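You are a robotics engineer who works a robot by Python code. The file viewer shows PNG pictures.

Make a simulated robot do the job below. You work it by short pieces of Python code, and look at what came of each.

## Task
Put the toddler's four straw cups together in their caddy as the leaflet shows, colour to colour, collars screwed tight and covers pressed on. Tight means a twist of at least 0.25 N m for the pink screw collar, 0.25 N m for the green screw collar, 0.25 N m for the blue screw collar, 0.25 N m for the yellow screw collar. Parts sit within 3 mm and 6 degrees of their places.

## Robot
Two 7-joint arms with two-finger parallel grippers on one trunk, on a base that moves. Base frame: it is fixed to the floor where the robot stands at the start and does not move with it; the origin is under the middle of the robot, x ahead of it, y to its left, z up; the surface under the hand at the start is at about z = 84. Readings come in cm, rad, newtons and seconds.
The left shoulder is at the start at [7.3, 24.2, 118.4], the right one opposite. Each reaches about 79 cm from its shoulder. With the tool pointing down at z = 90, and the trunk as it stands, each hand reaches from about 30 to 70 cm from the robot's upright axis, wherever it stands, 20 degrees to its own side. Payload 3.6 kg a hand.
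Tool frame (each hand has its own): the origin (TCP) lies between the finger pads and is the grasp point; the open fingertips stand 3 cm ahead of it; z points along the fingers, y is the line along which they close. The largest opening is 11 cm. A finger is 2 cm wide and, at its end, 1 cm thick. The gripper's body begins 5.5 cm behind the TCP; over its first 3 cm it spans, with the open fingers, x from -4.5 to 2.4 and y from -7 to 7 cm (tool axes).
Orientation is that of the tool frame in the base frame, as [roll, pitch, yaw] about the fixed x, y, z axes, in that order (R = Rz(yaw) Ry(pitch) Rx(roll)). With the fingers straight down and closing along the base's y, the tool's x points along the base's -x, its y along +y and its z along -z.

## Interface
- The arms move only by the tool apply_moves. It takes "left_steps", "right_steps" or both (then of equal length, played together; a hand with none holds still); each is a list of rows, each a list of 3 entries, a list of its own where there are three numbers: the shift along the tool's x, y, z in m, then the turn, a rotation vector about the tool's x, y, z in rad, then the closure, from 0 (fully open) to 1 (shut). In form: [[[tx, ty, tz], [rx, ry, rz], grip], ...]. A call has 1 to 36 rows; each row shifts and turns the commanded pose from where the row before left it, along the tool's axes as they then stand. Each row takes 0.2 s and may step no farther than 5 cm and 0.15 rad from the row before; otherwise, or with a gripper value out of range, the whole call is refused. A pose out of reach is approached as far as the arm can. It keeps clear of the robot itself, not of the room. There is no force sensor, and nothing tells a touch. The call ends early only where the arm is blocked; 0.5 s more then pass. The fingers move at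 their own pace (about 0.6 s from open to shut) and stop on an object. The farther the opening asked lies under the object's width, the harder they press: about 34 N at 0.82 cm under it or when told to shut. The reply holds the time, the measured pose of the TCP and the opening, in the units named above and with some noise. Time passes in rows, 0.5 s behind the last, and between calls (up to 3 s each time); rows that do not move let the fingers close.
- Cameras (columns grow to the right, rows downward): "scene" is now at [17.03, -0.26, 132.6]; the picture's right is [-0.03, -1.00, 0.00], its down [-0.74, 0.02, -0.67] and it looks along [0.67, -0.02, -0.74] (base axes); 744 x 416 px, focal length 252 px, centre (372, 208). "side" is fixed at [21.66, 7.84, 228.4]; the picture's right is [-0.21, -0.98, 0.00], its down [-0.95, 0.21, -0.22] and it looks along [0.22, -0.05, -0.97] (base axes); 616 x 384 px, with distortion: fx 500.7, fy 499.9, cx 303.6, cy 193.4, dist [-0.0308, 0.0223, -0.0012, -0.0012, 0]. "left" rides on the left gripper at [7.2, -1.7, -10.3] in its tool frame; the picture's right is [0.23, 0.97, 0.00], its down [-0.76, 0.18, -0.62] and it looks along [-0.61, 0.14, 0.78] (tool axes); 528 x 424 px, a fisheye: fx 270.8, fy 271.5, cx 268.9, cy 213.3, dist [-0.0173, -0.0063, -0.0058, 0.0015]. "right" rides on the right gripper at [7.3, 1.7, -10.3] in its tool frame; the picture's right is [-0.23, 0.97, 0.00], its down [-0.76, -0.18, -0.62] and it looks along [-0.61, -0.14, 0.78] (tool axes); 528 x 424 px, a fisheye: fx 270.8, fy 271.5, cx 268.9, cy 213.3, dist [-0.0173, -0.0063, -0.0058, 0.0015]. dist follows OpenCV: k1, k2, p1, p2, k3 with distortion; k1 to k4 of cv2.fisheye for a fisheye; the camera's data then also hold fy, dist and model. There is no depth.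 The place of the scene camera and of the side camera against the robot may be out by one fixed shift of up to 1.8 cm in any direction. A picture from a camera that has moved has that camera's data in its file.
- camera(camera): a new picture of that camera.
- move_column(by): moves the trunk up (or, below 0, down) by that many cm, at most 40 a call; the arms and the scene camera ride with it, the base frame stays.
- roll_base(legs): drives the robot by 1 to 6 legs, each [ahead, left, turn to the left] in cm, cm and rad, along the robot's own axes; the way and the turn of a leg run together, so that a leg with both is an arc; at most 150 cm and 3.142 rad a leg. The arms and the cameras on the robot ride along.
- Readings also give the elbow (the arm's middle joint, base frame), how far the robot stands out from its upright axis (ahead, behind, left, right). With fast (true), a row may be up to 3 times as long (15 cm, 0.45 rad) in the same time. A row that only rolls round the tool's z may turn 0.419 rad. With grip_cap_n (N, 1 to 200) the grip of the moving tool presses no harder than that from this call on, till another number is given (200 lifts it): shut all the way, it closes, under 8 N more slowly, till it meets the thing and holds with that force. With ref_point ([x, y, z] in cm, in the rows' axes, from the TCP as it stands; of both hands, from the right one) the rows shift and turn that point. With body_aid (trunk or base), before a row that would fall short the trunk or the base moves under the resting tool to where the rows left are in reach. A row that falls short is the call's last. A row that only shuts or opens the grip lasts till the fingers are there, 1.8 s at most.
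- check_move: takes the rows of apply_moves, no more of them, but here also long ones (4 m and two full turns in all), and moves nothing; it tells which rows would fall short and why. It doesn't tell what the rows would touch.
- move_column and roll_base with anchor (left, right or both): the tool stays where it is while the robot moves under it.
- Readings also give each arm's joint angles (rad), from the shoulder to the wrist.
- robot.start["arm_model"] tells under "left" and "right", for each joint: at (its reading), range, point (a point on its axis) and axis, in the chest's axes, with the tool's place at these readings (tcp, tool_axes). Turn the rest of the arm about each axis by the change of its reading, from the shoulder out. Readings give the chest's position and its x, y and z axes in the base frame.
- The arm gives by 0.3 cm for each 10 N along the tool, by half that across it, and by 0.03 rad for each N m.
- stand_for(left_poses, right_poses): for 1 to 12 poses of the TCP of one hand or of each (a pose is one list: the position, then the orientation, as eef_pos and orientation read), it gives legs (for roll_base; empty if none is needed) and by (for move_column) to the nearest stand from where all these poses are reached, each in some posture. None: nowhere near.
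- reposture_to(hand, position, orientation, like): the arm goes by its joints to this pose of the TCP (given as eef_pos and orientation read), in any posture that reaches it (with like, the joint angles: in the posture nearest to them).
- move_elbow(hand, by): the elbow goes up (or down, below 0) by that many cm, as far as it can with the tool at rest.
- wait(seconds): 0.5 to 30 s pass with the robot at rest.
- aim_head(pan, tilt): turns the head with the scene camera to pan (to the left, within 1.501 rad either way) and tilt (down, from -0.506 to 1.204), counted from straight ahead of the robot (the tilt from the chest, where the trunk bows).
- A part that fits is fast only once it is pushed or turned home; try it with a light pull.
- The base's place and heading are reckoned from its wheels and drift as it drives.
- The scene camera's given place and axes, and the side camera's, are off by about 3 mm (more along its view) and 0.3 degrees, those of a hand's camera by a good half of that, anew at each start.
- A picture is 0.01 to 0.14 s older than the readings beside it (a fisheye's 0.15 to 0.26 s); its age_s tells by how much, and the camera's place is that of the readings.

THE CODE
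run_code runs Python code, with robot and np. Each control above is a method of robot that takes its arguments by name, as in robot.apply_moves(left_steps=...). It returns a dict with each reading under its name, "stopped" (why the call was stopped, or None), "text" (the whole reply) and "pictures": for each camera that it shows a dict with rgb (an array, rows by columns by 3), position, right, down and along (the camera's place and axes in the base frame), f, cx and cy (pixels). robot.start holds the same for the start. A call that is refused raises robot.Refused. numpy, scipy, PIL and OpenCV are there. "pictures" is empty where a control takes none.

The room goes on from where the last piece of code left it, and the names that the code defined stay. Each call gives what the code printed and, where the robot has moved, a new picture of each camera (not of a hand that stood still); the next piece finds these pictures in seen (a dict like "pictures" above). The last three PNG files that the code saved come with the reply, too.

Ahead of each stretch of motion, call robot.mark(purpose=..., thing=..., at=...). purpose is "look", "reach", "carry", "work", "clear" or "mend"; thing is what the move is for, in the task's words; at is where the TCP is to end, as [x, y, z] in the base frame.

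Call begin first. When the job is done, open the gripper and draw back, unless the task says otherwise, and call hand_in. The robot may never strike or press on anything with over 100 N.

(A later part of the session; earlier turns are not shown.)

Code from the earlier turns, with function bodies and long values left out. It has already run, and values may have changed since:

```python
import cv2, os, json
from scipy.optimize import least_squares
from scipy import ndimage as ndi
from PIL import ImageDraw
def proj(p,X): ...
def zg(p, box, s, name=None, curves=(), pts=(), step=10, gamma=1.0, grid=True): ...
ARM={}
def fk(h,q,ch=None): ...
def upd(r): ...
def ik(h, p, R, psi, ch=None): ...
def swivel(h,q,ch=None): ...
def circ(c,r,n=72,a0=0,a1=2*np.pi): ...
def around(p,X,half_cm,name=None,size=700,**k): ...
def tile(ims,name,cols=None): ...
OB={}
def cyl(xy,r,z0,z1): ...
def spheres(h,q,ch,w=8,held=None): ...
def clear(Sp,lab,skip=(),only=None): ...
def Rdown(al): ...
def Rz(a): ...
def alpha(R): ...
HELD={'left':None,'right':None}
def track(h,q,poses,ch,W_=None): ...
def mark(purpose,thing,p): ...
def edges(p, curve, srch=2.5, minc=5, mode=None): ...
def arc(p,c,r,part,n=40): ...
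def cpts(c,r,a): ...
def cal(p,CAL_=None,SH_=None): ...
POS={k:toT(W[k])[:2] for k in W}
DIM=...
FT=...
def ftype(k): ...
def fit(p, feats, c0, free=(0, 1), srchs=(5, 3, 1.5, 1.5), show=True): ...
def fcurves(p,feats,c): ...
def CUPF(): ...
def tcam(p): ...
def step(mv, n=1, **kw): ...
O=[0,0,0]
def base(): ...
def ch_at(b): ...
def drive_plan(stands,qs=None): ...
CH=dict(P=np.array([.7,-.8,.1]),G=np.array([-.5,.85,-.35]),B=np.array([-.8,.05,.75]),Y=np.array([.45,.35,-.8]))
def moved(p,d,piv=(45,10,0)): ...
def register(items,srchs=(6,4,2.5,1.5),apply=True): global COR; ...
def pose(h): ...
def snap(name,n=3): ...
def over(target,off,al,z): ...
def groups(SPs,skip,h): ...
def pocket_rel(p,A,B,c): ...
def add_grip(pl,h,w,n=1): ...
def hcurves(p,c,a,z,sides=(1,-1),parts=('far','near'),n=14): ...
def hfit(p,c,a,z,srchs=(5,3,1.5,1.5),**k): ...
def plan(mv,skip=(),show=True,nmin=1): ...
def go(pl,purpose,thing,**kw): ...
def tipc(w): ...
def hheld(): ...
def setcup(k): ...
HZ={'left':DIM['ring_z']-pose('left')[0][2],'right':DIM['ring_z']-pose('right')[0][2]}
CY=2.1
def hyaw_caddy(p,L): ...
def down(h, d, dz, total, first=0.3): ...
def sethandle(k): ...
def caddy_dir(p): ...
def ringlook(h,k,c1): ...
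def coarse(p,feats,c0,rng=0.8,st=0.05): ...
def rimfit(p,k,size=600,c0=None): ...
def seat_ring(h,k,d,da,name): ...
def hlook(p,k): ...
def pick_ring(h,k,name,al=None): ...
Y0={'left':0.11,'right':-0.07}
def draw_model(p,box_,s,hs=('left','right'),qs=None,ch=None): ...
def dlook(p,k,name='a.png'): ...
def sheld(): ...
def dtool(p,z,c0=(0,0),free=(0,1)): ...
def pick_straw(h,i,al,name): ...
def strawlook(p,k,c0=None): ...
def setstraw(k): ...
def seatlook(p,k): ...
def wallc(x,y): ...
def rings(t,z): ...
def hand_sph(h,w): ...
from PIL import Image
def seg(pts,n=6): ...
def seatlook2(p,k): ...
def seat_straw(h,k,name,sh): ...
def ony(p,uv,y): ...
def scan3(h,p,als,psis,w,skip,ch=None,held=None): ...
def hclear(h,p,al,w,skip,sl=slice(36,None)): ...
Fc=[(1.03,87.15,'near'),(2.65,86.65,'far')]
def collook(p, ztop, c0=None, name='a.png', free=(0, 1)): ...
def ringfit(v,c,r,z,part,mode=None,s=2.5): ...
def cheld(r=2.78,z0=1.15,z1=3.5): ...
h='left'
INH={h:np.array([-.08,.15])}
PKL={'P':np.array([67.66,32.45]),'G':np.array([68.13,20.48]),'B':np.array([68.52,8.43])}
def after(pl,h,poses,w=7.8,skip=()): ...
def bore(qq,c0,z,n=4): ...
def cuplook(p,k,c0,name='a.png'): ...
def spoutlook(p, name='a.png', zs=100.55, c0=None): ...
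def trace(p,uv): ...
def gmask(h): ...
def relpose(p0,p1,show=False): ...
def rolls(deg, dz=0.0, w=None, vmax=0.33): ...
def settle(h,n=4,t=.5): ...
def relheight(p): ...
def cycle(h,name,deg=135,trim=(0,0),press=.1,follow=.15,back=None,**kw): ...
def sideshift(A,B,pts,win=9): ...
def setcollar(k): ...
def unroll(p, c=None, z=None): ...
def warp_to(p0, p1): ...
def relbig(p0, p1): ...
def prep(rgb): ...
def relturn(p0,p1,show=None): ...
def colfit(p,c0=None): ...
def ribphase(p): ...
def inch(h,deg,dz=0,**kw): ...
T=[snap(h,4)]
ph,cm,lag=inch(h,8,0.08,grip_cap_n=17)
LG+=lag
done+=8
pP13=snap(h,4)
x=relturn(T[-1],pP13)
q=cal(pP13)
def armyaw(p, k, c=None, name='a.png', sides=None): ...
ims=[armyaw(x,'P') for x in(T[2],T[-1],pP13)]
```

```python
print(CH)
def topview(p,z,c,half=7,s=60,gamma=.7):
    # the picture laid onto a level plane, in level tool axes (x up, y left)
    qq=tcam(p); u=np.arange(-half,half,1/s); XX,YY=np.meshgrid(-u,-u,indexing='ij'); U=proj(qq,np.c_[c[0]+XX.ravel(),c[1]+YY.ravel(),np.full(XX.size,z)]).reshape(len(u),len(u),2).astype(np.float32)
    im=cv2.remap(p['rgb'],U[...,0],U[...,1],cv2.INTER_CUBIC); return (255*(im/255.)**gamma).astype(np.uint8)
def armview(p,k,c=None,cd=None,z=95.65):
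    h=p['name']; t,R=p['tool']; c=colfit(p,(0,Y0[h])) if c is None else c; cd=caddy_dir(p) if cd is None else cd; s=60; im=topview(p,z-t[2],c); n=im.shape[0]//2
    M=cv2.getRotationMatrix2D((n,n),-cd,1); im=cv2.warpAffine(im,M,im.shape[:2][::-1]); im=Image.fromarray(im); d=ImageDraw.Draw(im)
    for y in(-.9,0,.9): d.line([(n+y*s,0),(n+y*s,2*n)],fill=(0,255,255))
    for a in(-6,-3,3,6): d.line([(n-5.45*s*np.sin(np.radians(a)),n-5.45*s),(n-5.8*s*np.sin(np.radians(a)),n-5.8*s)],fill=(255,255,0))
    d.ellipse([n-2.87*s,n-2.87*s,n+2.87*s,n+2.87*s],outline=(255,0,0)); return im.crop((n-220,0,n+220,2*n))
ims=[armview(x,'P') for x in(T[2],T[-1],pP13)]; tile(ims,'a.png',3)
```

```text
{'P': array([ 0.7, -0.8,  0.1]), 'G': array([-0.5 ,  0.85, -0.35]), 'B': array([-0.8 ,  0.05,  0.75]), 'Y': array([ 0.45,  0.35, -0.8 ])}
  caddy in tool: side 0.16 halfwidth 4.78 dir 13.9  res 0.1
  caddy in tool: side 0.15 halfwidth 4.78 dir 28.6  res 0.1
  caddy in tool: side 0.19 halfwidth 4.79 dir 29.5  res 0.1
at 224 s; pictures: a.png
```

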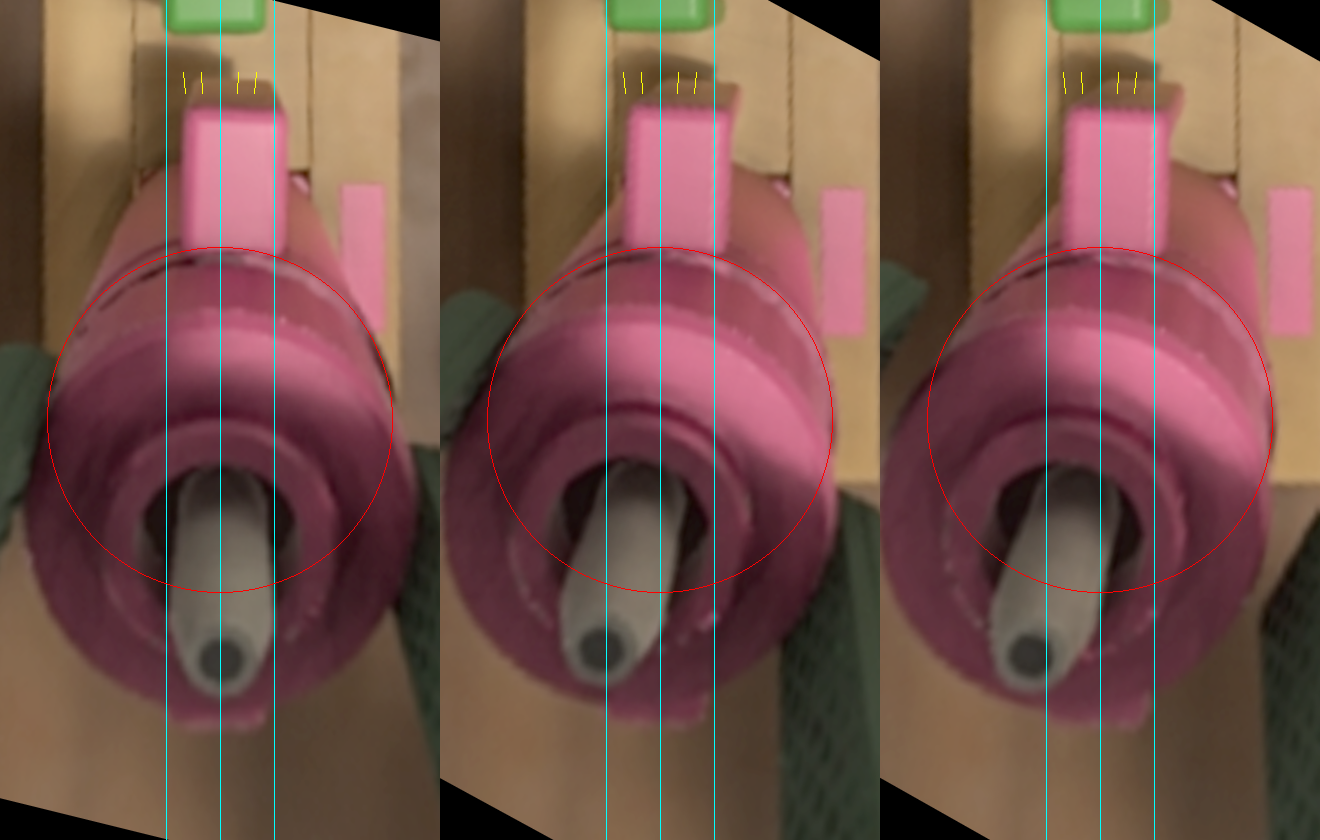

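```python
POS['covP']=np.array([58.3,35.8]); OB['covP']=cyl(POS['covP'],2.0,84.4,87.5)
def scan4(h,p,stand,als,psis,w,skip):
    ch=ch_at(np.array([stand[0],stand[1],np.radians(stand[2])])); rg=ARM[h]['rg']
    for al in als:
        s=''
        for ps in psis:
            qs=[q for q in ik(h,np.array(p,float),Rdown(al),np.radians(ps),ch) if q[5]>0 and q[0]>0]
            if not qs: s+='  %3d: -           '%ps; continue
            S=spheres(h,qs[0],ch,w); c=clear(*S,skip+('table',),('upper','fore','wrist')); s+='  %3d:%4.1f %-7s j7 %4.1f'%(ps,c[0],c[1],qs[0][6])
            hc=clear(*S,skip+('table',),('hand','cam'))
        print(stand,al,s,'| hand',hc if qs else '')
for st in[(3,17,35),(3,20,40),(3,24,40),(3,28,40),(3,24,33)]:
    scan4('right',list(POS['covP'])+[88.4],st,(-150,-110,160),(50,60,70,80),5.6,('covP',))
```

```text
(3, 17, 35) -150    50: 1.8 leaflet j7 -2.8   60: 1.5 leaflet j7 -2.8   70: 1.2 leaflet j7 -2.8   80: 0.8 leaflet j7 -2.8 | hand (1.46, 'cupP', 'hand')
(3, 17, 35) -110    50: 1.8 leaflet j7  2.8   60: 1.5 leaflet j7  2.8   70: 1.2 leaflet j7  2.8   80: 0.8 leaflet j7  2.8 | hand (0.1, 'cupP', 'hand')
(3, 17, 35) 160    50: 1.8 leaflet j7 -1.9   60: 1.5 leaflet j7 -1.9   70: 1.2 leaflet j7 -1.9   80: 0.8 leaflet j7 -2.0 | hand (2.58, 'cupP', 'hand')
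(3, 20, 40) -150    50: 3.3 neckP   j7 -2.6   60: 3.2 leaflet j7 -2.6   70: 3.0 leaflet j7 -2.6   80: 2.4 leaflet j7 -2.7 | hand (1.46, 'cupP', 'hand')
(3, 20, 40) -110    50: 3.3 neckP   j7  3.0   60: 3.2 leaflet j7  3.0   70: 3.0 leaflet j7  3.0   80: 2.4 leaflet j7  2.9 | hand (0.1, 'cupP', 'hand')
(3, 20, 40) 160    50: 3.3 neckP   j7 -1.7   60: 3.2 leaflet j7 -1.7   70: 3.0 leaflet j7 -1.7   80: 2.4 leaflet j7 -1.8 | hand (2.58, 'cupP', 'hand')
(3, 24, 40) -150    50: 3.3 neckP   j7 -2.5   60: 3.3 neckP   j7 -2.5   70: 3.3 neckP   j7 -2.6   80: 2.8 leaflet j7 -2.6 | hand (1.46, 'cupP', 'hand')
(3, 24, 40) -110    50: -              60: -              70: -              80: 2.8 leaflet j7  3.0 | hand (0.1, 'cupP', 'hand')
(3, 24, 40) 160    50: 3.3 neckP   j7 -1.6   60: 3.3 neckP   j7 -1.7   70: 3.3 neckP   j7 -1.7   80: 2.8 leaflet j7 -1.8 | hand (2.58, 'cupP', 'hand')
(3, 28, 40) -150    50: 3.3 neckP   j7 -2.5   60: 3.3 neckP   j7 -2.5   70: 3.3 neckP   j7 -2.5   80: 3.0 leaflet j7 -2.6 | hand (1.46, 'cupP', 'hand')
(3, 28, 40) -110    50: -              60: -              70: -              80: 3.0 leaflet j7  3.0 | hand (0.1, 'cupP', 'hand')
(3, 28, 40) 160    50: 3.3 neckP   j7 -1.6   60: 3.3 neckP   j7 -1.6   70: 3.3 neckP   j7 -1.7   80: 3.0 leaflet j7 -1.7 | hand (2.58, 'cupP', 'hand')
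(3, 24, 33) -150    50: 2.9 leaflet j7 -2.7   60: 2.7 leaflet j7 -2.7   70: 2.4 leaflet j7 -2.7   80: 1.7 leaflet j7 -2.7 | hand (1.46, 'cupP', 'hand')
(3, 24, 33) -110    50: 2.9 leaflet j7  2.9   60: 2.7 leaflet j7  2.9   70: 2.4 leaflet j7  2.9   80: 1.7 leaflet j7  2.8 | hand (0.1, 'cupP', 'hand')
(3, 24, 33) 160    50: 2.9 leaflet j7 -1.8   60: 2.7 leaflet j7 -1.8   70: 2.4 leaflet j7 -1.8   80: 1.7 leaflet j7 -1.9 | hand (2.58, 'cupP', 'hand')
at 224 s; pictures: none, as the robot has not moved
```

```python
def scan5(h,p,stand,al,psis,w,skip):
    ch=ch_at(np.array([stand[0],stand[1],np.radians(stand[2])])); s=''; hc=''; rg=ARM[h]['rg']
    for ps in psis:
        qs=[q for q in ik(h,np.array(p,float),Rdown(al),np.radians(ps),ch) if q[5]>0 and q[0]>-1.2]
        if not qs: s+=' |%3d -                 '%ps; continue
        q=max(qs,key=lambda q:q[0]); S=spheres(h,q,ch,w); c=clear(*S,skip+('table',),('upper','fore','wrist')); mg=np.minimum(q-rg[:,0],rg[:,1]-q)[:6]
        s+=' |%3d %4.1f %-5s j7%4.1f m%d %.1f'%(ps,c[0],c[1][:5],q[6],mg.argmin()+1,mg.min()); hc=clear(*S,skip+('table',),('hand','cam'))
    return s+' hand '+str(hc)
for st in[(3,20,40),(3,18,38)]:
    print(st)
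    for k,z,al in[('colB',87.8,90),('colB',87.8,0),('colY',87.8,-90),('covG',88.4,-90),('covB',88.4,-90),('covY',88.4,-90),('topG',99.5,-90),('topB',99.5,-90),('topY',99.5,-90),('topP',102,-90)]:
        print(k,al,scan5('right',list(POS[k])+[z],st,al,(45,60,75,90),6.5,(k,)))
```

```text
(3, 20, 40)
colB 90  | 45 10.8 leafl j7 0.8 m3 0.1 | 60 10.8 leafl j7 0.7 m3 0.2 | 75  8.3 leafl j7 0.6 m2 0.4 | 90  4.3 leafl j7 0.4 m5 0.4 hand (5.76, 'leaflet', 'hand')
colB 0  | 45 10.8 leafl j7 2.4 m3 0.1 | 60 10.8 leafl j7 2.3 m3 0.2 | 75  8.3 leafl j7 2.2 m2 0.4 | 90  4.3 leafl j7 2.0 m5 0.4 hand (5.57, 'leaflet', 'cam')
colY -90  | 45  5.7 rack  j7 2.7 m3 0.4 | 60 -                  | 75  5.7 rack  j7 2.2 m1 0.1 | 90  5.7 rack  j7 2.0 m5 0.2 hand (3.13, 'rack', 'hand')
covG -90  | 45 11.2 wallR j7 1.9 m3 0.1 | 60 11.8 wallR j7 1.7 m2 0.1 | 75 -                  | 90 16.2 colG  j7 1.3 m1 0.0 hand (12.14, 'colG', 'hand')
covB -90  | 45  4.7 hY    j7 1.7 m3 0.2 | 60  4.7 hY    j7 1.7 m1 0.8 | 75  4.7 hY    j7 1.6 m1 0.7 | 90  4.7 hY    j7 1.5 m5 0.6 hand (1.87, 'hY', 'hand')
covY -90  | 45  2.2 wallB j7 1.3 m3 0.6 | 60  2.2 wallB j7 1.3 m4 0.6 | 75  2.2 wallB j7 1.3 m4 0.6 | 90  2.2 wallB j7 1.2 m4 0.6 hand (0.01, 'wallB', 'hand')
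topG -90  | 45 -                  | 60  6.3 wallB j7 2.3 m3 0.3 | 75  6.3 wallB j7 2.2 m3 0.7 | 90  6.3 wallB j7 2.1 m5 0.6 hand (4.15, 'wallB', 'hand')
topB -90  | 45  5.9 wallB j7 2.1 m1 0.1 | 60  5.9 wallB j7 2.1 m3 0.2 | 75  5.9 wallB j7 2.1 m3 0.7 | 90  5.9 wallB j7 2.0 m5 0.6 hand (3.7, 'wallB', 'hand')
topY -90  | 45  5.5 wallB j7 1.8 m1 0.4 | 60  5.5 wallB j7 1.8 m1 0.3 | 75  5.5 wallB j7 1.8 m5 0.9 | 90  5.5 wallB j7 1.7 m5 0.6 hand (3.27, 'wallB', 'hand')
topP -90  | 45  6.8 wallB j7 2.2 m3 0.1 | 60  6.8 wallB j7 2.2 m3 0.4 | 75  6.8 wallB j7 2.2 m3 0.7 | 90  6.8 wallB j7 2.2 m5 0.7 hand (4.59, 'wallB', 'hand')
(3, 18, 38)
colB 90  | 45 10.8 leafl j7 0.7 m3 0.1 | 60 10.8 leafl j7 0.6 m2 0.2 | 75  9.0 leafl j7 0.5 m2 0.3 | 90  5.4 leafl j7 0.4 m2 0.4 hand (5.76, 'leaflet', 'hand')
colB 0  | 45 10.8 leafl j7 2.3 m3 0.1 | 60 10.8 leafl j7 2.2 m2 0.2 | 75  9.0 leafl j7 2.1 m2 0.3 | 90  5.4 leafl j7 1.9 m2 0.4 hand (5.57, 'leaflet', 'cam')
colY -90  | 45  5.7 rack  j7 2.8 m3 0.1 | 60  5.7 rack  j7 2.6 m1 0.1 | 75  5.7 rack  j7 2.3 m1 0.3 | 90  5.7 rack  j7 2.1 m5 0.2 hand (3.12, 'rack', 'hand')
covG -90  | 45  8.6 wallR j7 2.1 m3 0.1 | 60  9.0 wallR j7 1.9 m3 0.1 | 75 -                  | 90 13.5 wallR j7 1.4 m1 0.1 hand (12.14, 'colG', 'hand')
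covB -90  | 45  4.7 hY    j7 1.8 m3 0.1 | 60  4.7 hY    j7 1.8 m5 1.1 | 75  4.7 hY    j7 1.7 m5 0.8 | 90  4.7 hY    j7 1.6 m5 0.6 hand (1.87, 'hY', 'hand')
covY -90  | 45  2.2 wallB j7 1.3 m3 0.5 | 60  2.2 wallB j7 1.3 m4 0.7 | 75  2.2 wallB j7 1.3 m4 0.7 | 90  2.2 wallB j7 1.3 m4 0.7 hand (0.01, 'wallB', 'hand')
topG -90  | 45  6.3 wallB j7 2.2 m3 0.1 | 60  6.3 wallB j7 2.2 m3 0.4 | 75  6.3 wallB j7 2.2 m3 0.7 | 90  6.3 wallB j7 2.1 m5 0.7 hand (4.15, 'wallB', 'hand')
topB -90  | 45  5.9 wallB j7 2.1 m1 0.0 | 60  5.9 wallB j7 2.1 m3 0.2 | 75  5.9 wallB j7 2.1 m3 0.7 | 90  5.9 wallB j7 2.0 m5 0.6 hand (3.7, 'wallB', 'hand')
topY -90  | 45  5.5 wallB j7 1.9 m1 0.2 | 60  5.5 wallB j7 1.9 m3 0.0 | 75  5.5 wallB j7 1.8 m3 0.9 | 90  5.5 wallB j7 1.7 m5 0.6 hand (3.26, 'wallB', 'hand')
topP -90  | 45  6.8 wallB j7 2.1 m3 0.2 | 60  6.8 wallB j7 2.2 m3 0.4 | 75  6.8 wallB j7 2.1 m3 0.7 | 90  6.8 wallB j7 2.1 m5 0.7 hand (4.59, 'wallB', 'hand')
at 224 s; pictures: none, as the robot has not moved
```

```python
pl0=pose('left')[0]; pr0,Rr=pose('right'); print(pr0,alpha(Rr)); qR=cal(snap('right',3))
cG=fit(qR,Fc,coarse(qR,Fc,POS['colG'],rng=1.),srchs=(2,1.5,1.5)); c=cG[:2]*.5+POS['colG']*.5; AL=15
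pl=plan({'right':dict(w=[([c[0],c[1],102],AL-15,4),([c[0],c[1],93.5],AL,0,.7)],g=7.3),'left':dict(w=[([pl0[0],pl0[1],108],None,3,.6),([57,25,118],None,0)])})
after(pl,'right',seg([list(c)+[93.5,AL],list(c)+[87.8,AL],list(c)+[100,AL],[24,-17,117,80]]),7.3,('colG',))
```

```text
[ 23.462 -18.46  116.954] -84.74196507943691
  fit [26.18  -7.309  0.   ] [(40, -0.3, 0.3), (40, -0.5, 0.5)]
  right 17 rows (halves): upper: wallR 4.8@1 | hand: rack 5.5@34 | finger: rack 3.6@33, colG 3.6@34
   q end [ 1.29  0.28 -1.82  1.85 -2.47  1.61  0.19] margin j5 0.39 sw [100, 99, 97, 95, 93, 92, 92] miss 0.00
  left 17 rows (halves): upper:  | hand: spoutP 4.3@1, wallB 5.2@11 | finger: neckP 0.3@1, cupP 1.0@1, hP 1.8@1
   q end [ 1.36  1.49 -1.08  2.05 -2.28  2.22 -1.56] margin j4 0.46 sw [79, 81, 85, 89, 94, 97, 98] miss 0.00
  arm to arm 31.4 | check: every row is in reach
  then [ 1.91  0.58 -1.72  2.03 -1.91  1.78 -1.25] margin j5 0.34 sw 79 upper: wallR 5.6@18 | hand: rack 1.8@6 | finger: table 0.6@6, rack 3.6@3
at 224 s; pictures: scene, side
```

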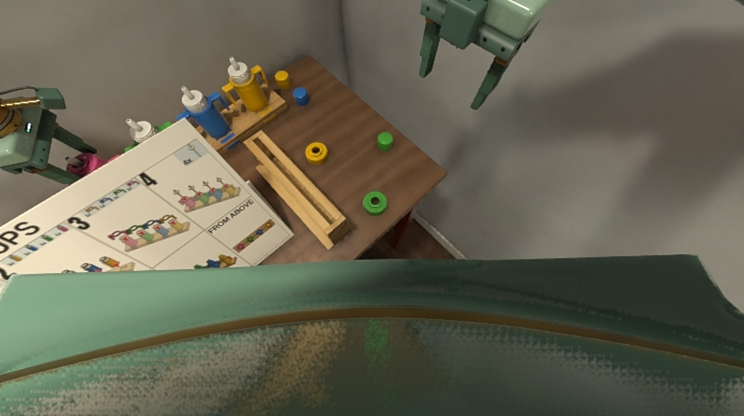

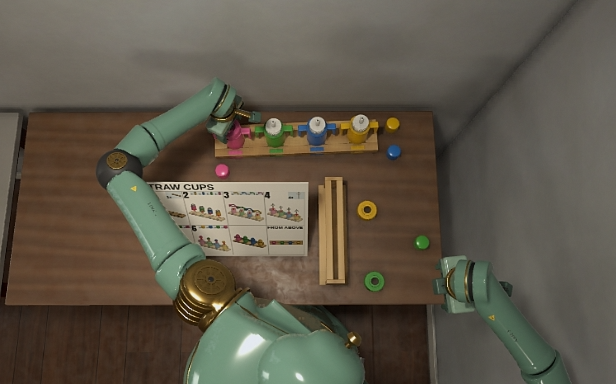

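```python
AL=70
pl=plan({'right':dict(w=[([c[0],c[1],102],AL-15,4),([c[0],c[1],93.5],AL,0,.7)],g=7.3),'left':dict(w=[([pl0[0],pl0[1],108],None,3,.8),([57,25,118],None,0)])})
after(pl,'right',seg([list(c)+[93.5,AL],list(c)+[87.8,AL],list(c)+[100,AL],[24,-17,117,90]]),7.3,('colG',))
r=go(pl,'reach','green screw collar')
h='right'; p=settle(h,3); q=cal(p); cG=fit(q,Fc,coarse(q,Fc,c,rng=.8),srchs=(2,1.5,1.5))
around(q,cG+[0,0,86],4.5,'a.png',size=600,curves=fcurves(q,Fc,cG),grid=False)
```

```text
right 24 rows (halves): upper: wallR 4.8@1 | hand:  | finger: colG 3.6@48
   q end [ 1.4   0.24 -1.93  1.85 -2.35  1.48 -0.67] margin j4 0.45 sw [100, 98, 94, 91, 88, 85, 84] miss 0.00
  left 24 rows (halves): upper:  | hand: spoutP 4.2@1, wallB 5.2@13 | finger: neckP 0.3@1, cupP 1.0@1, hP 1.7@1
   q end [ 1.36  1.49 -1.08  2.05 -2.28  2.22 -1.56] margin j4 0.46 sw [79, 81, 86, 89, 92, 96, 98] miss 0.00
  arm to arm 31.3 | check: every row is in reach
  then [ 1.94  0.57 -1.75  2.03 -1.88  1.75 -1.42] margin j5 0.46 sw 78 upper: wallR 5.8@18 | hand: rack 3.5@6 | finger: table 0.6@6
right at [26.202 -7.414 93.43 ] al 70.2 err [-0.082 -0.195 -0.07 ] [0.04 0.08 0.19] w 7.32 q [1.401, 0.241, -1.944, 1.847, -2.34, 1.464, -0.667] sw 84
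left at [ 57.029  25.025 117.993] al -117.8 err [ 0.029  0.025 -0.007] [-0.18  0.   -0.1 ] w 6.82 q [1.312, 1.499, -1.035, 2.053, -2.272, 2.213, -1.557] sw 98
  fit [26.205 -7.157  0.   ] [(40, 0.0, 0.1), (40, 0.0, 0.1)]
at 230 s; pictures: scene, right, left, side, a.png
```

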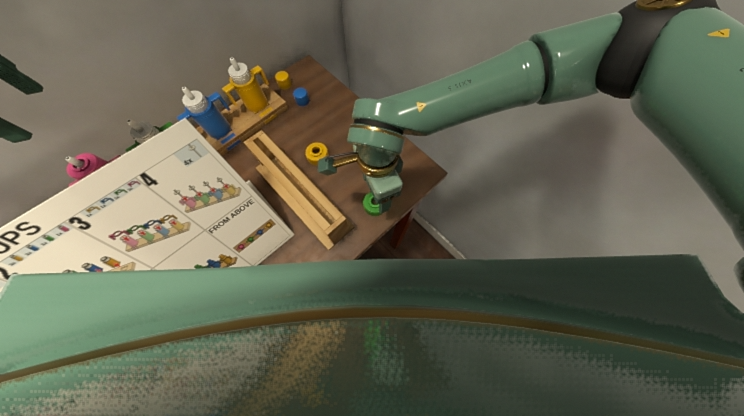

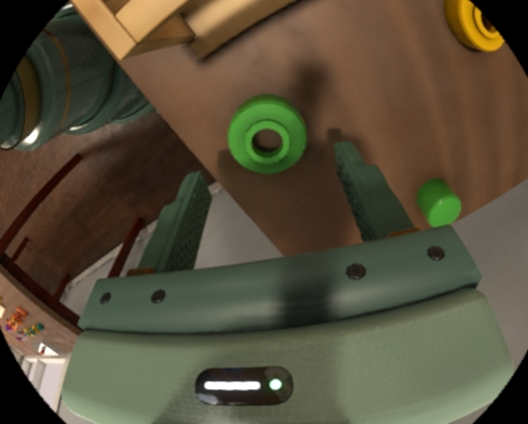

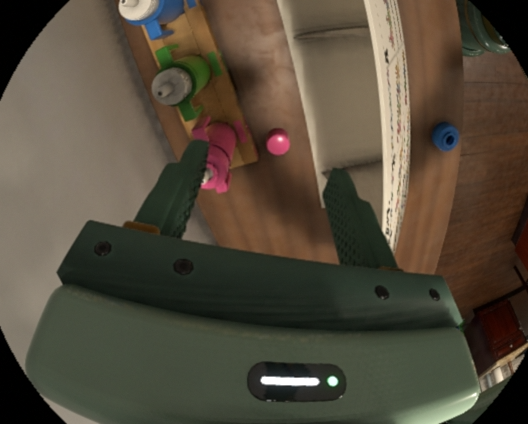

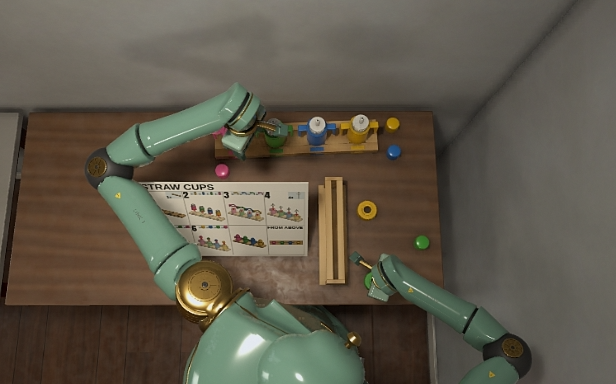

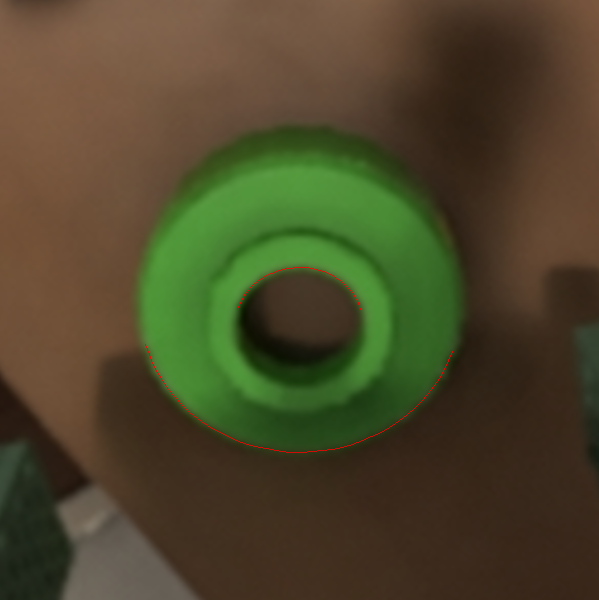

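```python
def pick_collar(h,k,c,al,name,cap=13):
    POS[k]=np.array(c[:2]); t=over(c,(0,Y0[h]),al,0); del OB[k]
    pl=plan({h:dict(w=[([t[0],t[1],90.8],al,1,.55),([t[0],t[1],87.85],al,0,.45)])},skip=('table',)); assert len(pl[h]['rows'])<9
    go(pl,'reach',name); step({h:[(O,O,0)]},grip_cap_n=cap); p=snap(h,4); HZ[h]=86.65-.5*(87.85+p['tool'][0][2]); HELD[h]=cheld()
    INH[h]=collook(p,HZ[h])[:2]; print('in hand',INH[h],HZ[h]); return p
pG0=pick_collar(h,'colG',cG,70,'green screw collar')
```

```text
right 5 rows (halves): upper:  | hand: rack 3.5@10 | finger: 
   q end [ 1.29  0.21 -1.99  1.72 -2.4   1.38 -0.66] margin j5 0.46 sw [84, 84, 85, 85, 85, 85] miss 0.00
  arm to arm 33.9 | check: every row is in reach
right at [26.085 -7.092 87.924] al 69.6 err [-0.054  0.041  0.074] [ 0.01  0.11 -0.36] w 7.32 q [1.29, 0.208, -1.993, 1.723, -2.4, 1.377, -0.654] sw 85
right at [26.127 -7.015 88.08 ] al 69.7 moved [0.042 0.077 0.155] tilt [-0.06  0.11] w 5.41 q [1.29, 0.204, -1.993, 1.723, -2.4, 1.379, -0.653]
  fit [ 0.025 -0.077  0.   ] [(40, -0.3, 0.3), (40, -0.3, 0.3)]
in hand [ 0.025 -0.077] -1.3147820735226219
at 233 s; pictures: scene, right, side, a.png
```

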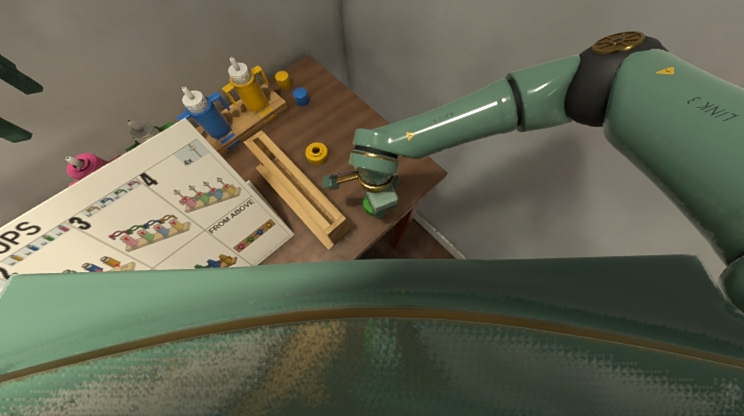

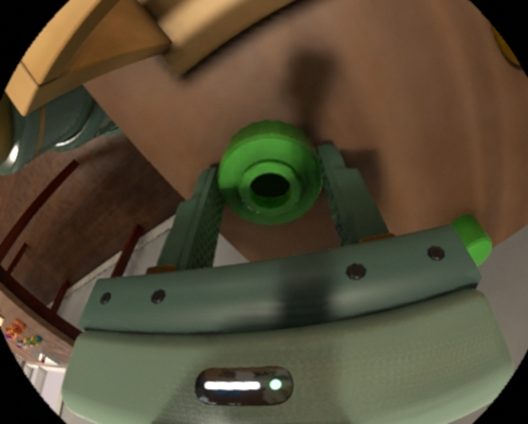

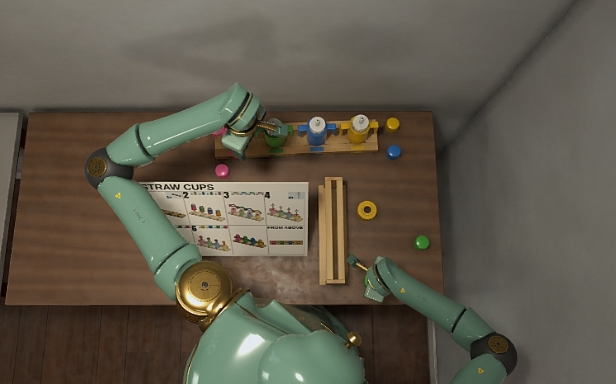

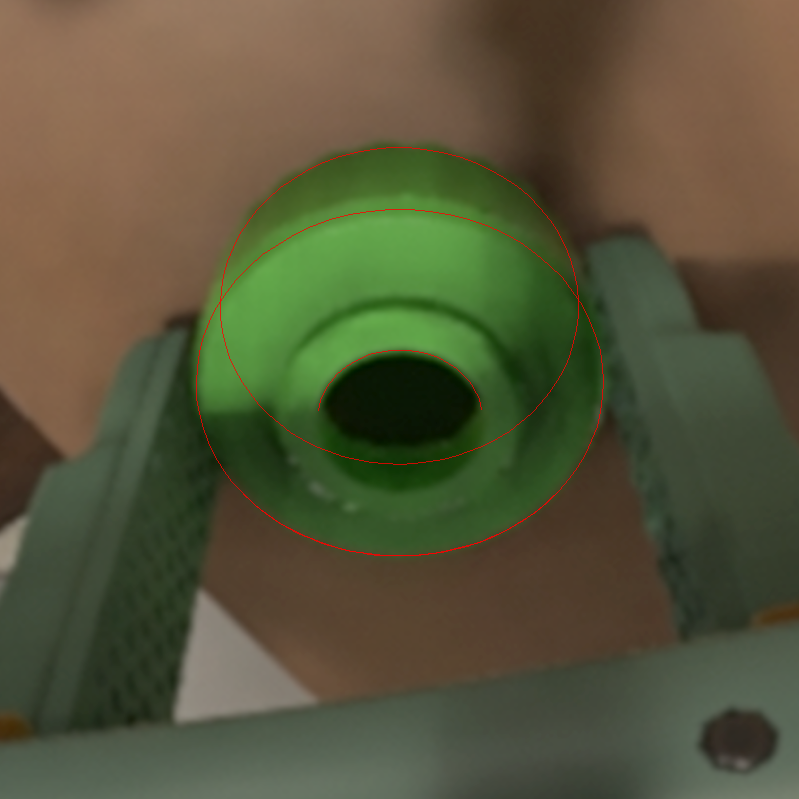

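```python
p0=pose(h)[0]
pl=plan({h:dict(w=[([p0[0],p0[1],97],70,4,.8),([24.5,-16,116.5],100,0)])},skip=('table',))
ST=(2.8,20,40); legs=drive_plan([ST],qs={h:pl[h]['qs'][-1]})
ch=ch_at(np.array([ST[0],ST[1],np.radians(ST[2])])); pe,Re,_,_=fk(h,pl[h]['qs'][-1],ch); a0=alpha(Re)%360
for A in(195,200,205):
    tr=track(h,pl[h]['qs'][-1],seg([list(pe)+[a0],[52,25,117,A],[68.2,20.5,110,A],[68.2,20.5,100,A]],8),ch); print(A,tr[-1].round(2),np.array(tr)[:,6].min().round(2),'sw',np.degrees(swivel(h,tr[-1],ch)).round(),groups([spheres(h,q_,ch,5.5,HELD[h]) for q_ in tr],('neckG','cupG','hG'),h))
```

```text
right 11 rows (halves): upper:  | hand: rack 4.0@1 | finger:  | held: rack 5.9@1
   q end [ 1.95  0.53 -1.78  2.03 -1.86  1.7  -1.54] margin j4 0.47 sw [85, 84, 81, 78, 76, 75, 75] miss 0.00
  arm to arm 31.6 | check: every row is in reach
left (4.47, 'leaflet', 'finger') at [ 3.595 17.186] -24 | end (34.23, 'table', 'finger') [  2.257  74.412 118.009] -36
right (4.9, 'leaflet', 'held') at [ 3.559 18.841] 11 | end (8.51, 'leaflet', 'held') [ 38.031  36.193 116.5  ] -179
most forward 3.7 [[-0.531  3.886  1.421]]
195 [ 1.67  0.93 -2.05  1.32 -1.81  1.35 -2.73] -2.81 sw 68.0 upper:  | hand: spoutG 4.7@24 | finger: spoutG 2.1@24, hB 3.1@24, hP 3.2@24 | held: spoutG 1.0@24, leaflet 2.8@5, hB 3.8@24
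200 [ 1.67  0.93 -2.05  1.32 -1.81  1.35 -2.82] -2.9 sw 68.0 upper:  | hand: spoutG 4.7@24 | finger: spoutG 2.1@24, hB 3.1@24, hP 3.2@24 | held: spoutG 1.0@24, leaflet 2.8@5, hB 3.8@24
205 [ 1.81  0.87 -2.3   1.32 -1.61  1.22 -2.89] -2.96 sw 58.0 upper:  | hand: spoutG 4.7@24 | finger: spoutG 2.1@24, hB 3.2@24, hP 3.3@24 | held: spoutG 1.0@23, leaflet 2.8@5, hB 3.9@24
at 233 s; pictures: scene, side
```

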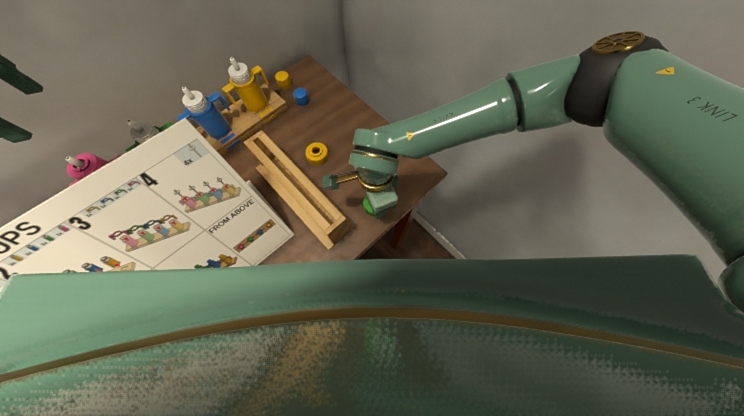

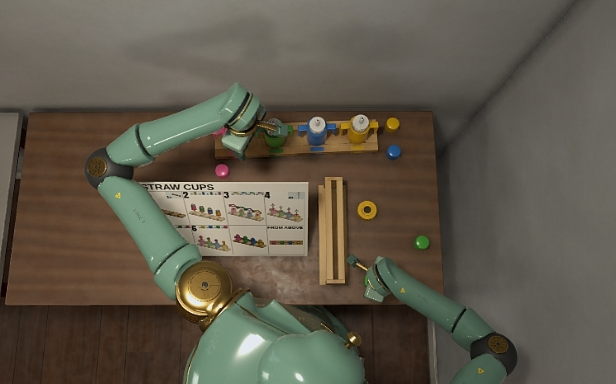

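```python
r=go(pl,'carry','green screw collar')
ST=(2.5,20,40); legs=drive_plan([ST]); mark('carry','green screw collar',[37.7,36.2,116.5])
r=upd(robot.roll_base(legs=legs)); print(r['stopped'], base(), np.degrees(base()[2]))
pR2=settle('right',3); pL2=snap('left',3)
print(FT.keys())
```

```text
right at [ 24.49  -16.143 116.398] al 100.4 err [-0.01  -0.143 -0.102] [ 0.19 -0.05  0.38] w 5.41 q [1.953, 0.541, -1.777, 2.03, -1.854, 1.698, -1.552] sw 76
left (4.6, 'leaflet', 'finger') at [ 3.536 17.223] -24 | end (34.45, 'table', 'finger') [  2.022  74.423 118.142] -36
right (5.06, 'leaflet', 'held') at [ 3.363 18.892] 11 | end (8.69, 'leaflet', 'held') [ 37.888  36.072 116.607] -178
most forward 3.6 [[-0.857  3.882  1.421]]
None [ 2.299 20.048  0.718] 41.12484491331058
dict_keys(['d', 'rim', 'col', 'h', 'cov', 'top'])
at 240 s; pictures: scene, right, left, side
```

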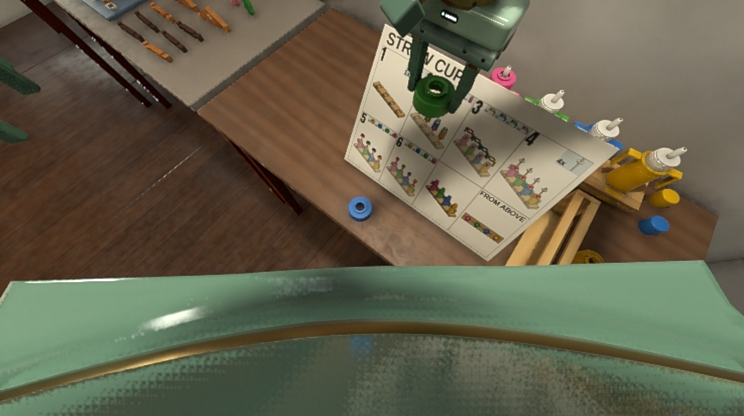

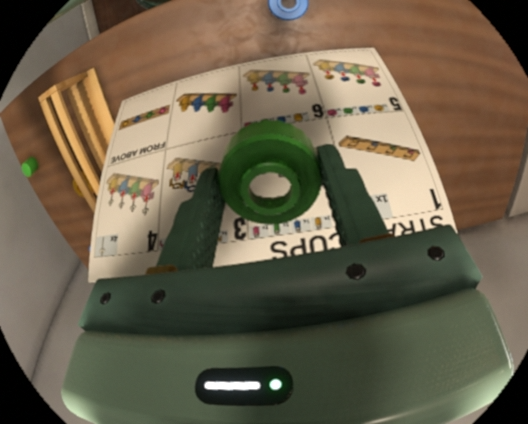

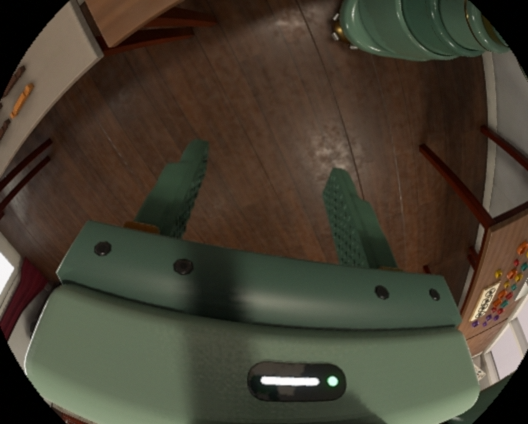

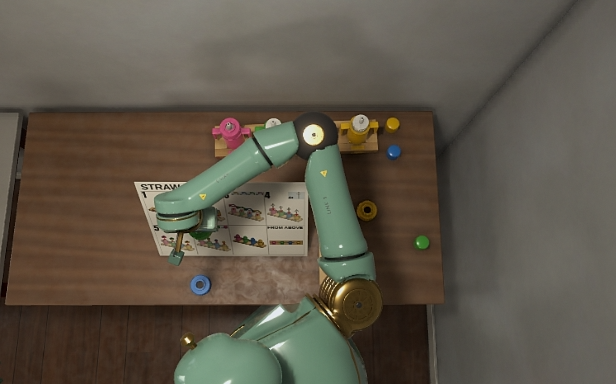

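```python
pS=snap('scene',5); FT['dsk']=[('disc_r','dsk_z','all')]; DIM['dsk_z']=97.72
POS['dskB']=PKL['B'].copy(); POS['dskG']=PKL['G'].copy(); POS['dskY']=np.array([68.96,-3.57])
_ft=ftype
def ftype(k): return 'dsk' if k.startswith('dsk') else _ft(k)
d=register([(pS,'colB covB covY dskY dskB dskG'),(pR2,'covG colB')],srchs=(6,4,3,2,1.5),apply=False)
qs_=cal(moved(pS,d)); qr_=cal(moved(pR2,d))
cv_=[circ(np.r_[POS[k],z],r) for k,z,r in[('colB',86.65,2.65),('covB',87.49,1.88),('covY',87.49,1.88),('dskY',97.72,2.15),('dskB',97.72,2.15),('dskG',97.72,2.15),('covG',87.49,1.88)]]
LF=[np.linspace(a,b,20) for a,b in[([33.8,11.4,84.45],[33.86,53.4,84.45]),([33.8,11.4,84.45],[49,11.35,110.5]),([33.86,53.4,84.45],[49.1,53.7,110.5])]]
zg(qs_,(330,10,730,270),3,'a.png',curves=cv_+LF,grid=False); zg(qr_,(0,0,528,300),2,'b.png',curves=cv_+LF,grid=False)
```

```text
drift [-0.157 -0.191] deg -0.64 [('colB', 0.6), ('colB', 0.5), ('covB', 0.4), ('covY', 0.4), ('dskY', 0.9), ('dskB', 0.6), ('dskG', 0.6), ('covG', 1.0), ('colB', 0.7)]
at 240 s; pictures: a.png, b.png
```

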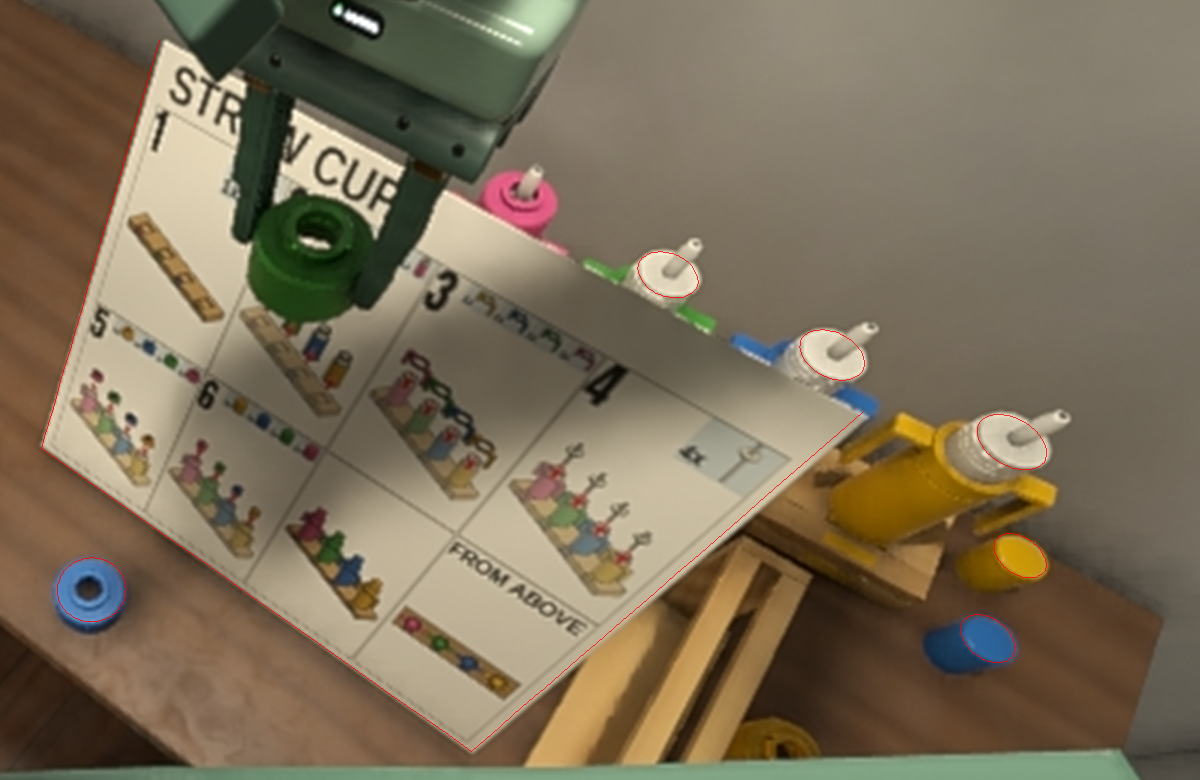

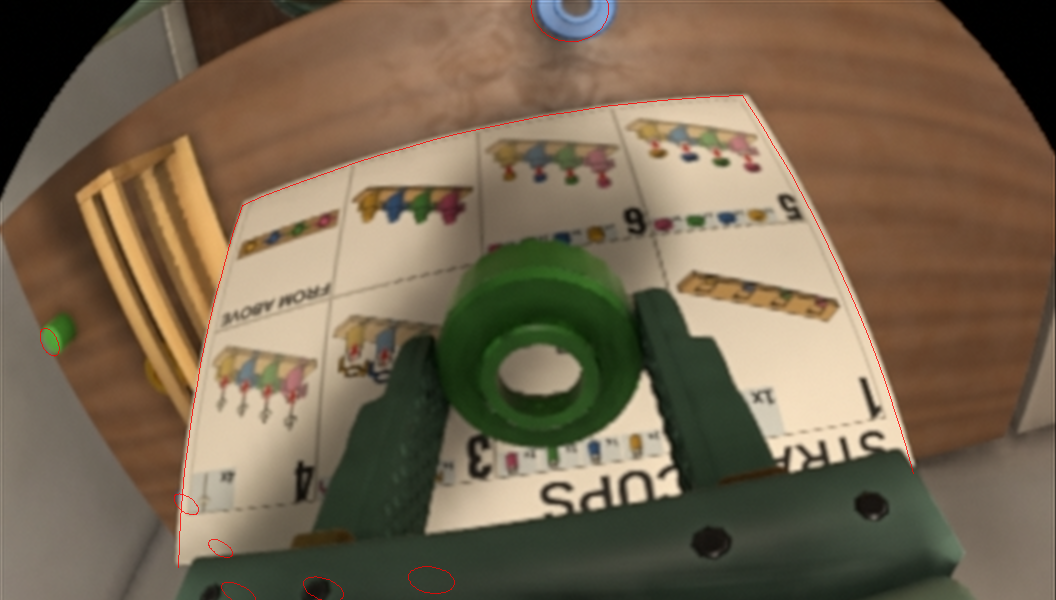

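```python
d=register([(pS,'colB covB covY dskY dskB dskG'),(pR2,'covG colB')],srchs=(6,4,3,2,1.5))
h='right'; p0,R0=pose(h); a0=alpha(R0); A=a0+((199-a0+180)%360-180); tg=over(PKL['G'],INH[h],A,0); print(p0,a0,A)
pl=plan({h:dict(w=[([51,29,118],a0+(A-a0)*.4,7),([tg[0],tg[1],113],A,5),([tg[0],tg[1],106],A,1,.8),([tg[0],tg[1],102.35],A,0,.45)])},skip=('neckG','spoutG'))
after(pl,h,seg([[tg[0],tg[1],102,199],[tg[0],tg[1],99.5,199],[tg[0],tg[1],99.5,50]],12),6.6,('neckG','spoutG','cupG'))
for (ps,R),q_ in zip(pl[h]['poses'],pl[h]['qs']): print(ps.round(1),round(alpha(R)),q_[6].round(2),end=' | ')
```

```text
drift [-0.157 -0.191] deg -0.64 [('colB', 0.6), ('colB', 0.5), ('covB', 0.4), ('covY', 0.4), ('dskY', 0.9), ('dskB', 0.6), ('dskG', 0.6), ('covG', 1.0), ('colB', 0.7)]
COR [-0.362  0.192  0.   ]
[ 37.164  36.573 116.277] -178.20482074073803 -161.00000000000003
  right 15 rows (halves): upper:  | hand:  | finger: hG 3.6@30, cupG 3.6@30, leaflet 3.9@9 | held: cupG 3.1@30, hG 3.1@30, leaflet 3.3@11
   q end [ 1.73  0.95 -2.06  1.32 -1.81  1.41 -2.85] margin j7 0.09 sw [75, 76, 76, 72, 69, 69] miss 0.00
  arm to arm 33.7 | check: every row is in reach
  then [ 1.57  0.95 -1.89  1.28 -1.91  1.43 -0.26] margin j7 0.15 sw 74 upper:  | hand: wallB 2.9@24 | finger: hG 0.7@12, hB 2.3@14, hP 2.6@14 | held: hG 0.2@12, hB 3.6@23, hP 3.9@23
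[ 38.1  36.1 116.4] -178 -1.58 | [ 39.9  35.  116.6] -177 -1.66 | [ 42.7  33.5 117. ] -175 -1.79 | [ 46.4  31.5 117.4] -174 -1.96 | [ 50.2  29.5 117.4] -172 -2.13 | [ 54.   27.5 117. ] -170 -2.31 | [ 57.7  25.7 116.1] -167 -2.47 | [ 61.4  23.8 115. ] -165 -2.64 | [ 65.   22.  113.9] -163 -2.8 | [ 67.7  20.6 111.5] -161 -2.91 | [ 68.2  20.4 108.1] -161 -2.9 | [ 68.2  20.4 105.2] -161 -2.87 | [ 68.2  20.4 103.8] -161 -2.86 | [ 68.2  20.4 102.8] -161 -2.85 | [ 68.2  20.4 102.4] -161 -2.85 |
at 240 s; pictures: scene, side
```

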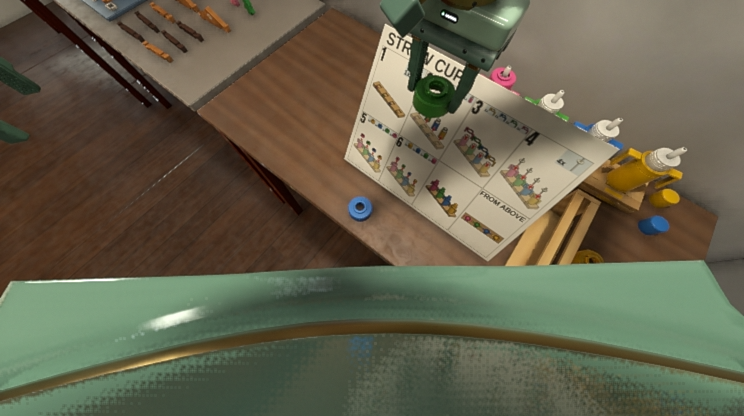

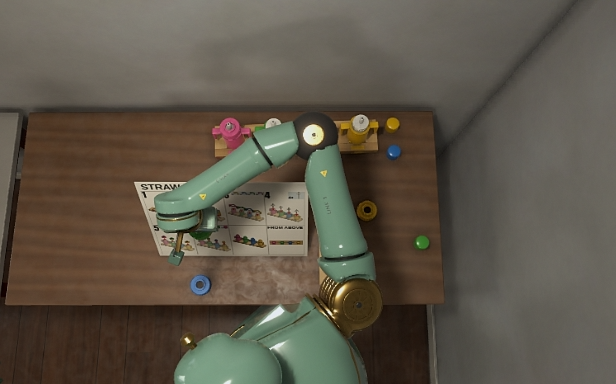

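```python
r=go(pl,'carry','green screw collar')
p=settle(h); t=p['tool'][0]; cu=(np.r_[PKL['G'],0]-t)@Rz(np.radians(alpha(p['tool'][1]))); print('cup expected',cu[:2],'z',t[2])
pG1=p; cc,sp,nk=cuplook(p,'G',cu[:2])
```

```text
right at [ 68.043  20.542 102.426] al -161.1 err [-0.136  0.126  0.076] [-0.06 -0.11 -0.13] w 5.41 q [1.719, 0.953, -2.032, 1.33, -1.833, 1.431, -2.847] sw 70
cup expected [-0.052  0.063] z 102.42658184710754
  fit [ 0.039 -0.085  0.   ] [(39, -0.6, 0.6), (40, -0.4, 0.4)]
  fit [0.02  0.259 0.   ] [(18, 0.1, 0.3)]
collar [ 0.039 -0.085] spout [0.168 0.423] neck [0.02  0.259]
at 244 s; pictures: scene, right, side, a.png
```

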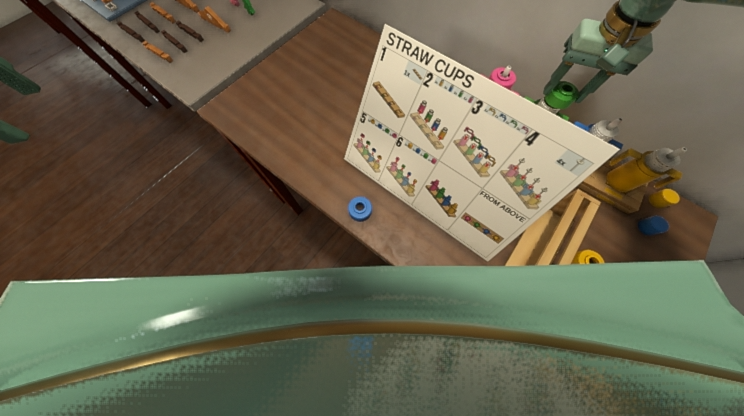

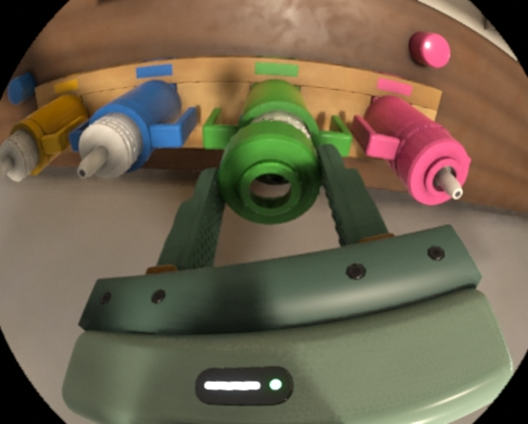

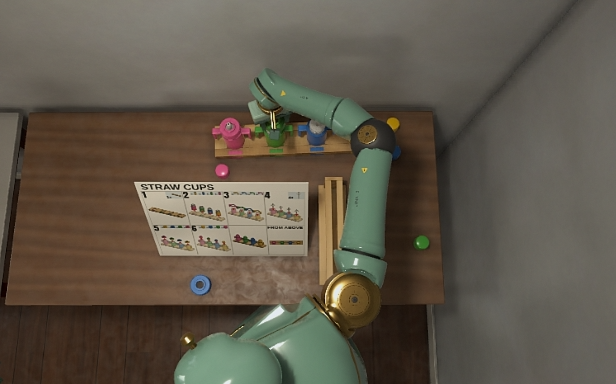

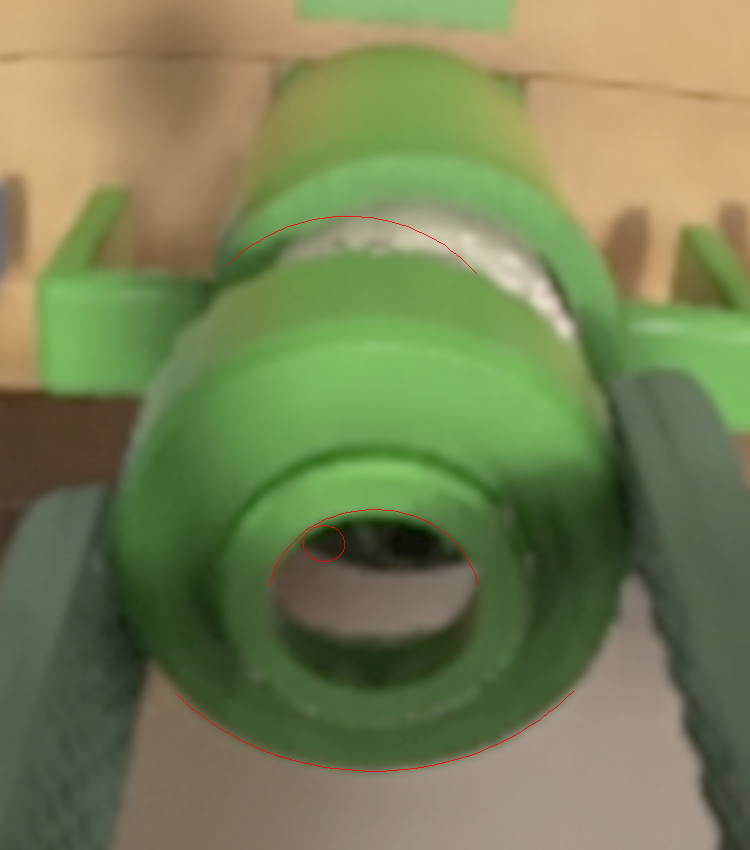

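```python
def cuplook(p,k,c0,name='a.png',rng=.8):
    h=p['name']; qq=tcam(p); t=p['tool'][0]
    Fh=[(1.03,HZ[h]+.5,(-80,80)),(2.65,HZ[h],(125,235))]; cc=fit(qq,Fh,coarse(qq,Fh,INH[h],rng=.3),srchs=(2,1.5,1.5))
    Fn=[(2.2,95.76-t[2],(-50,50),CH[k])]
    best=None
    for sg in(1,-1):
        F_=[(2.2,95.76-t[2],(-50,50),sg*CH[k])]
        for dx in np.arange(-rng,rng+.01,.05):
            for dy in np.arange(-rng,rng+.01,.05):
                c=np.array([c0[0]+dx,c0[1]+dy,95.76-t[2]]); a=arc(qq,c,1,(-50,50),24); U=proj(qq,np.r_[cpts(c,2.36,a),cpts(c,2.06,a)]); f=qq['fl']
                v=np.stack([ndi.map_coordinates(f[...,j],[U[:,1],U[:,0]],order=1) for j in range(3)],1); sat=(v@CH[k])/(v.sum(1)+20); s=(sat[:24]-sat[24:]).mean()
                if best is None or s>best[0]: best=(s,c[:2])
        break
    n0=best[1]; Fn=[(2.2,95.76-t[2],(-50,50))]; nk=fit(qq,Fn,n0,srchs=(1.5,1.5)); sp=bore(qq,n0,100.55-t[2])
    cur=fcurves(qq,Fn,np.r_[n0,0])+[circ(np.r_[sp,100.55-t[2]],.22),circ(np.r_[n0,95.76-t[2]],2.87)]
    zg(qq,(195,70,345,240),5,name,curves=fcurves(qq,Fh,cc)+cur,gamma=.65,grid=False)
    print('collar',cc[:2],'spout',sp,'neck',n0,nk[:2],'world',t[:2]+(Rz(np.radians(alpha(p['tool'][1])))@np.r_[n0,0])[:2]); return cc[:2],sp,n0
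cc,sp,nk=cuplook(pG1,'G',cu[:2])
q=cal(pG1); Fd=[(2.12,97.72,'far'),(.22,100.55,'all')]; cB=fit(q,Fd,coarse(q,Fd,PKL['B'],rng=.9),srchs=(2,1.5,1.5)); around(q,cB+[0,0,98],4,'b.png',size=500,curves=fcurves(q,Fd,cB),grid=False)
```

```text
fit [ 0.039 -0.085  0.   ] [(39, -0.6, 0.6), (40, -0.4, 0.4)]
  fit [ 0.075 -0.606  0.   ] [(8, 0.0, 0.2)]
collar [ 0.039 -0.085] spout [-0.202 -0.807] neck [ 0.098 -0.587] [ 0.075 -0.606] world [67.778 21.047]
  fit [68.306  8.949  0.   ] [(22, 1.0, 1.0), (40, -0.1, 0.1)]
at 244 s; pictures: a.png, b.png
```

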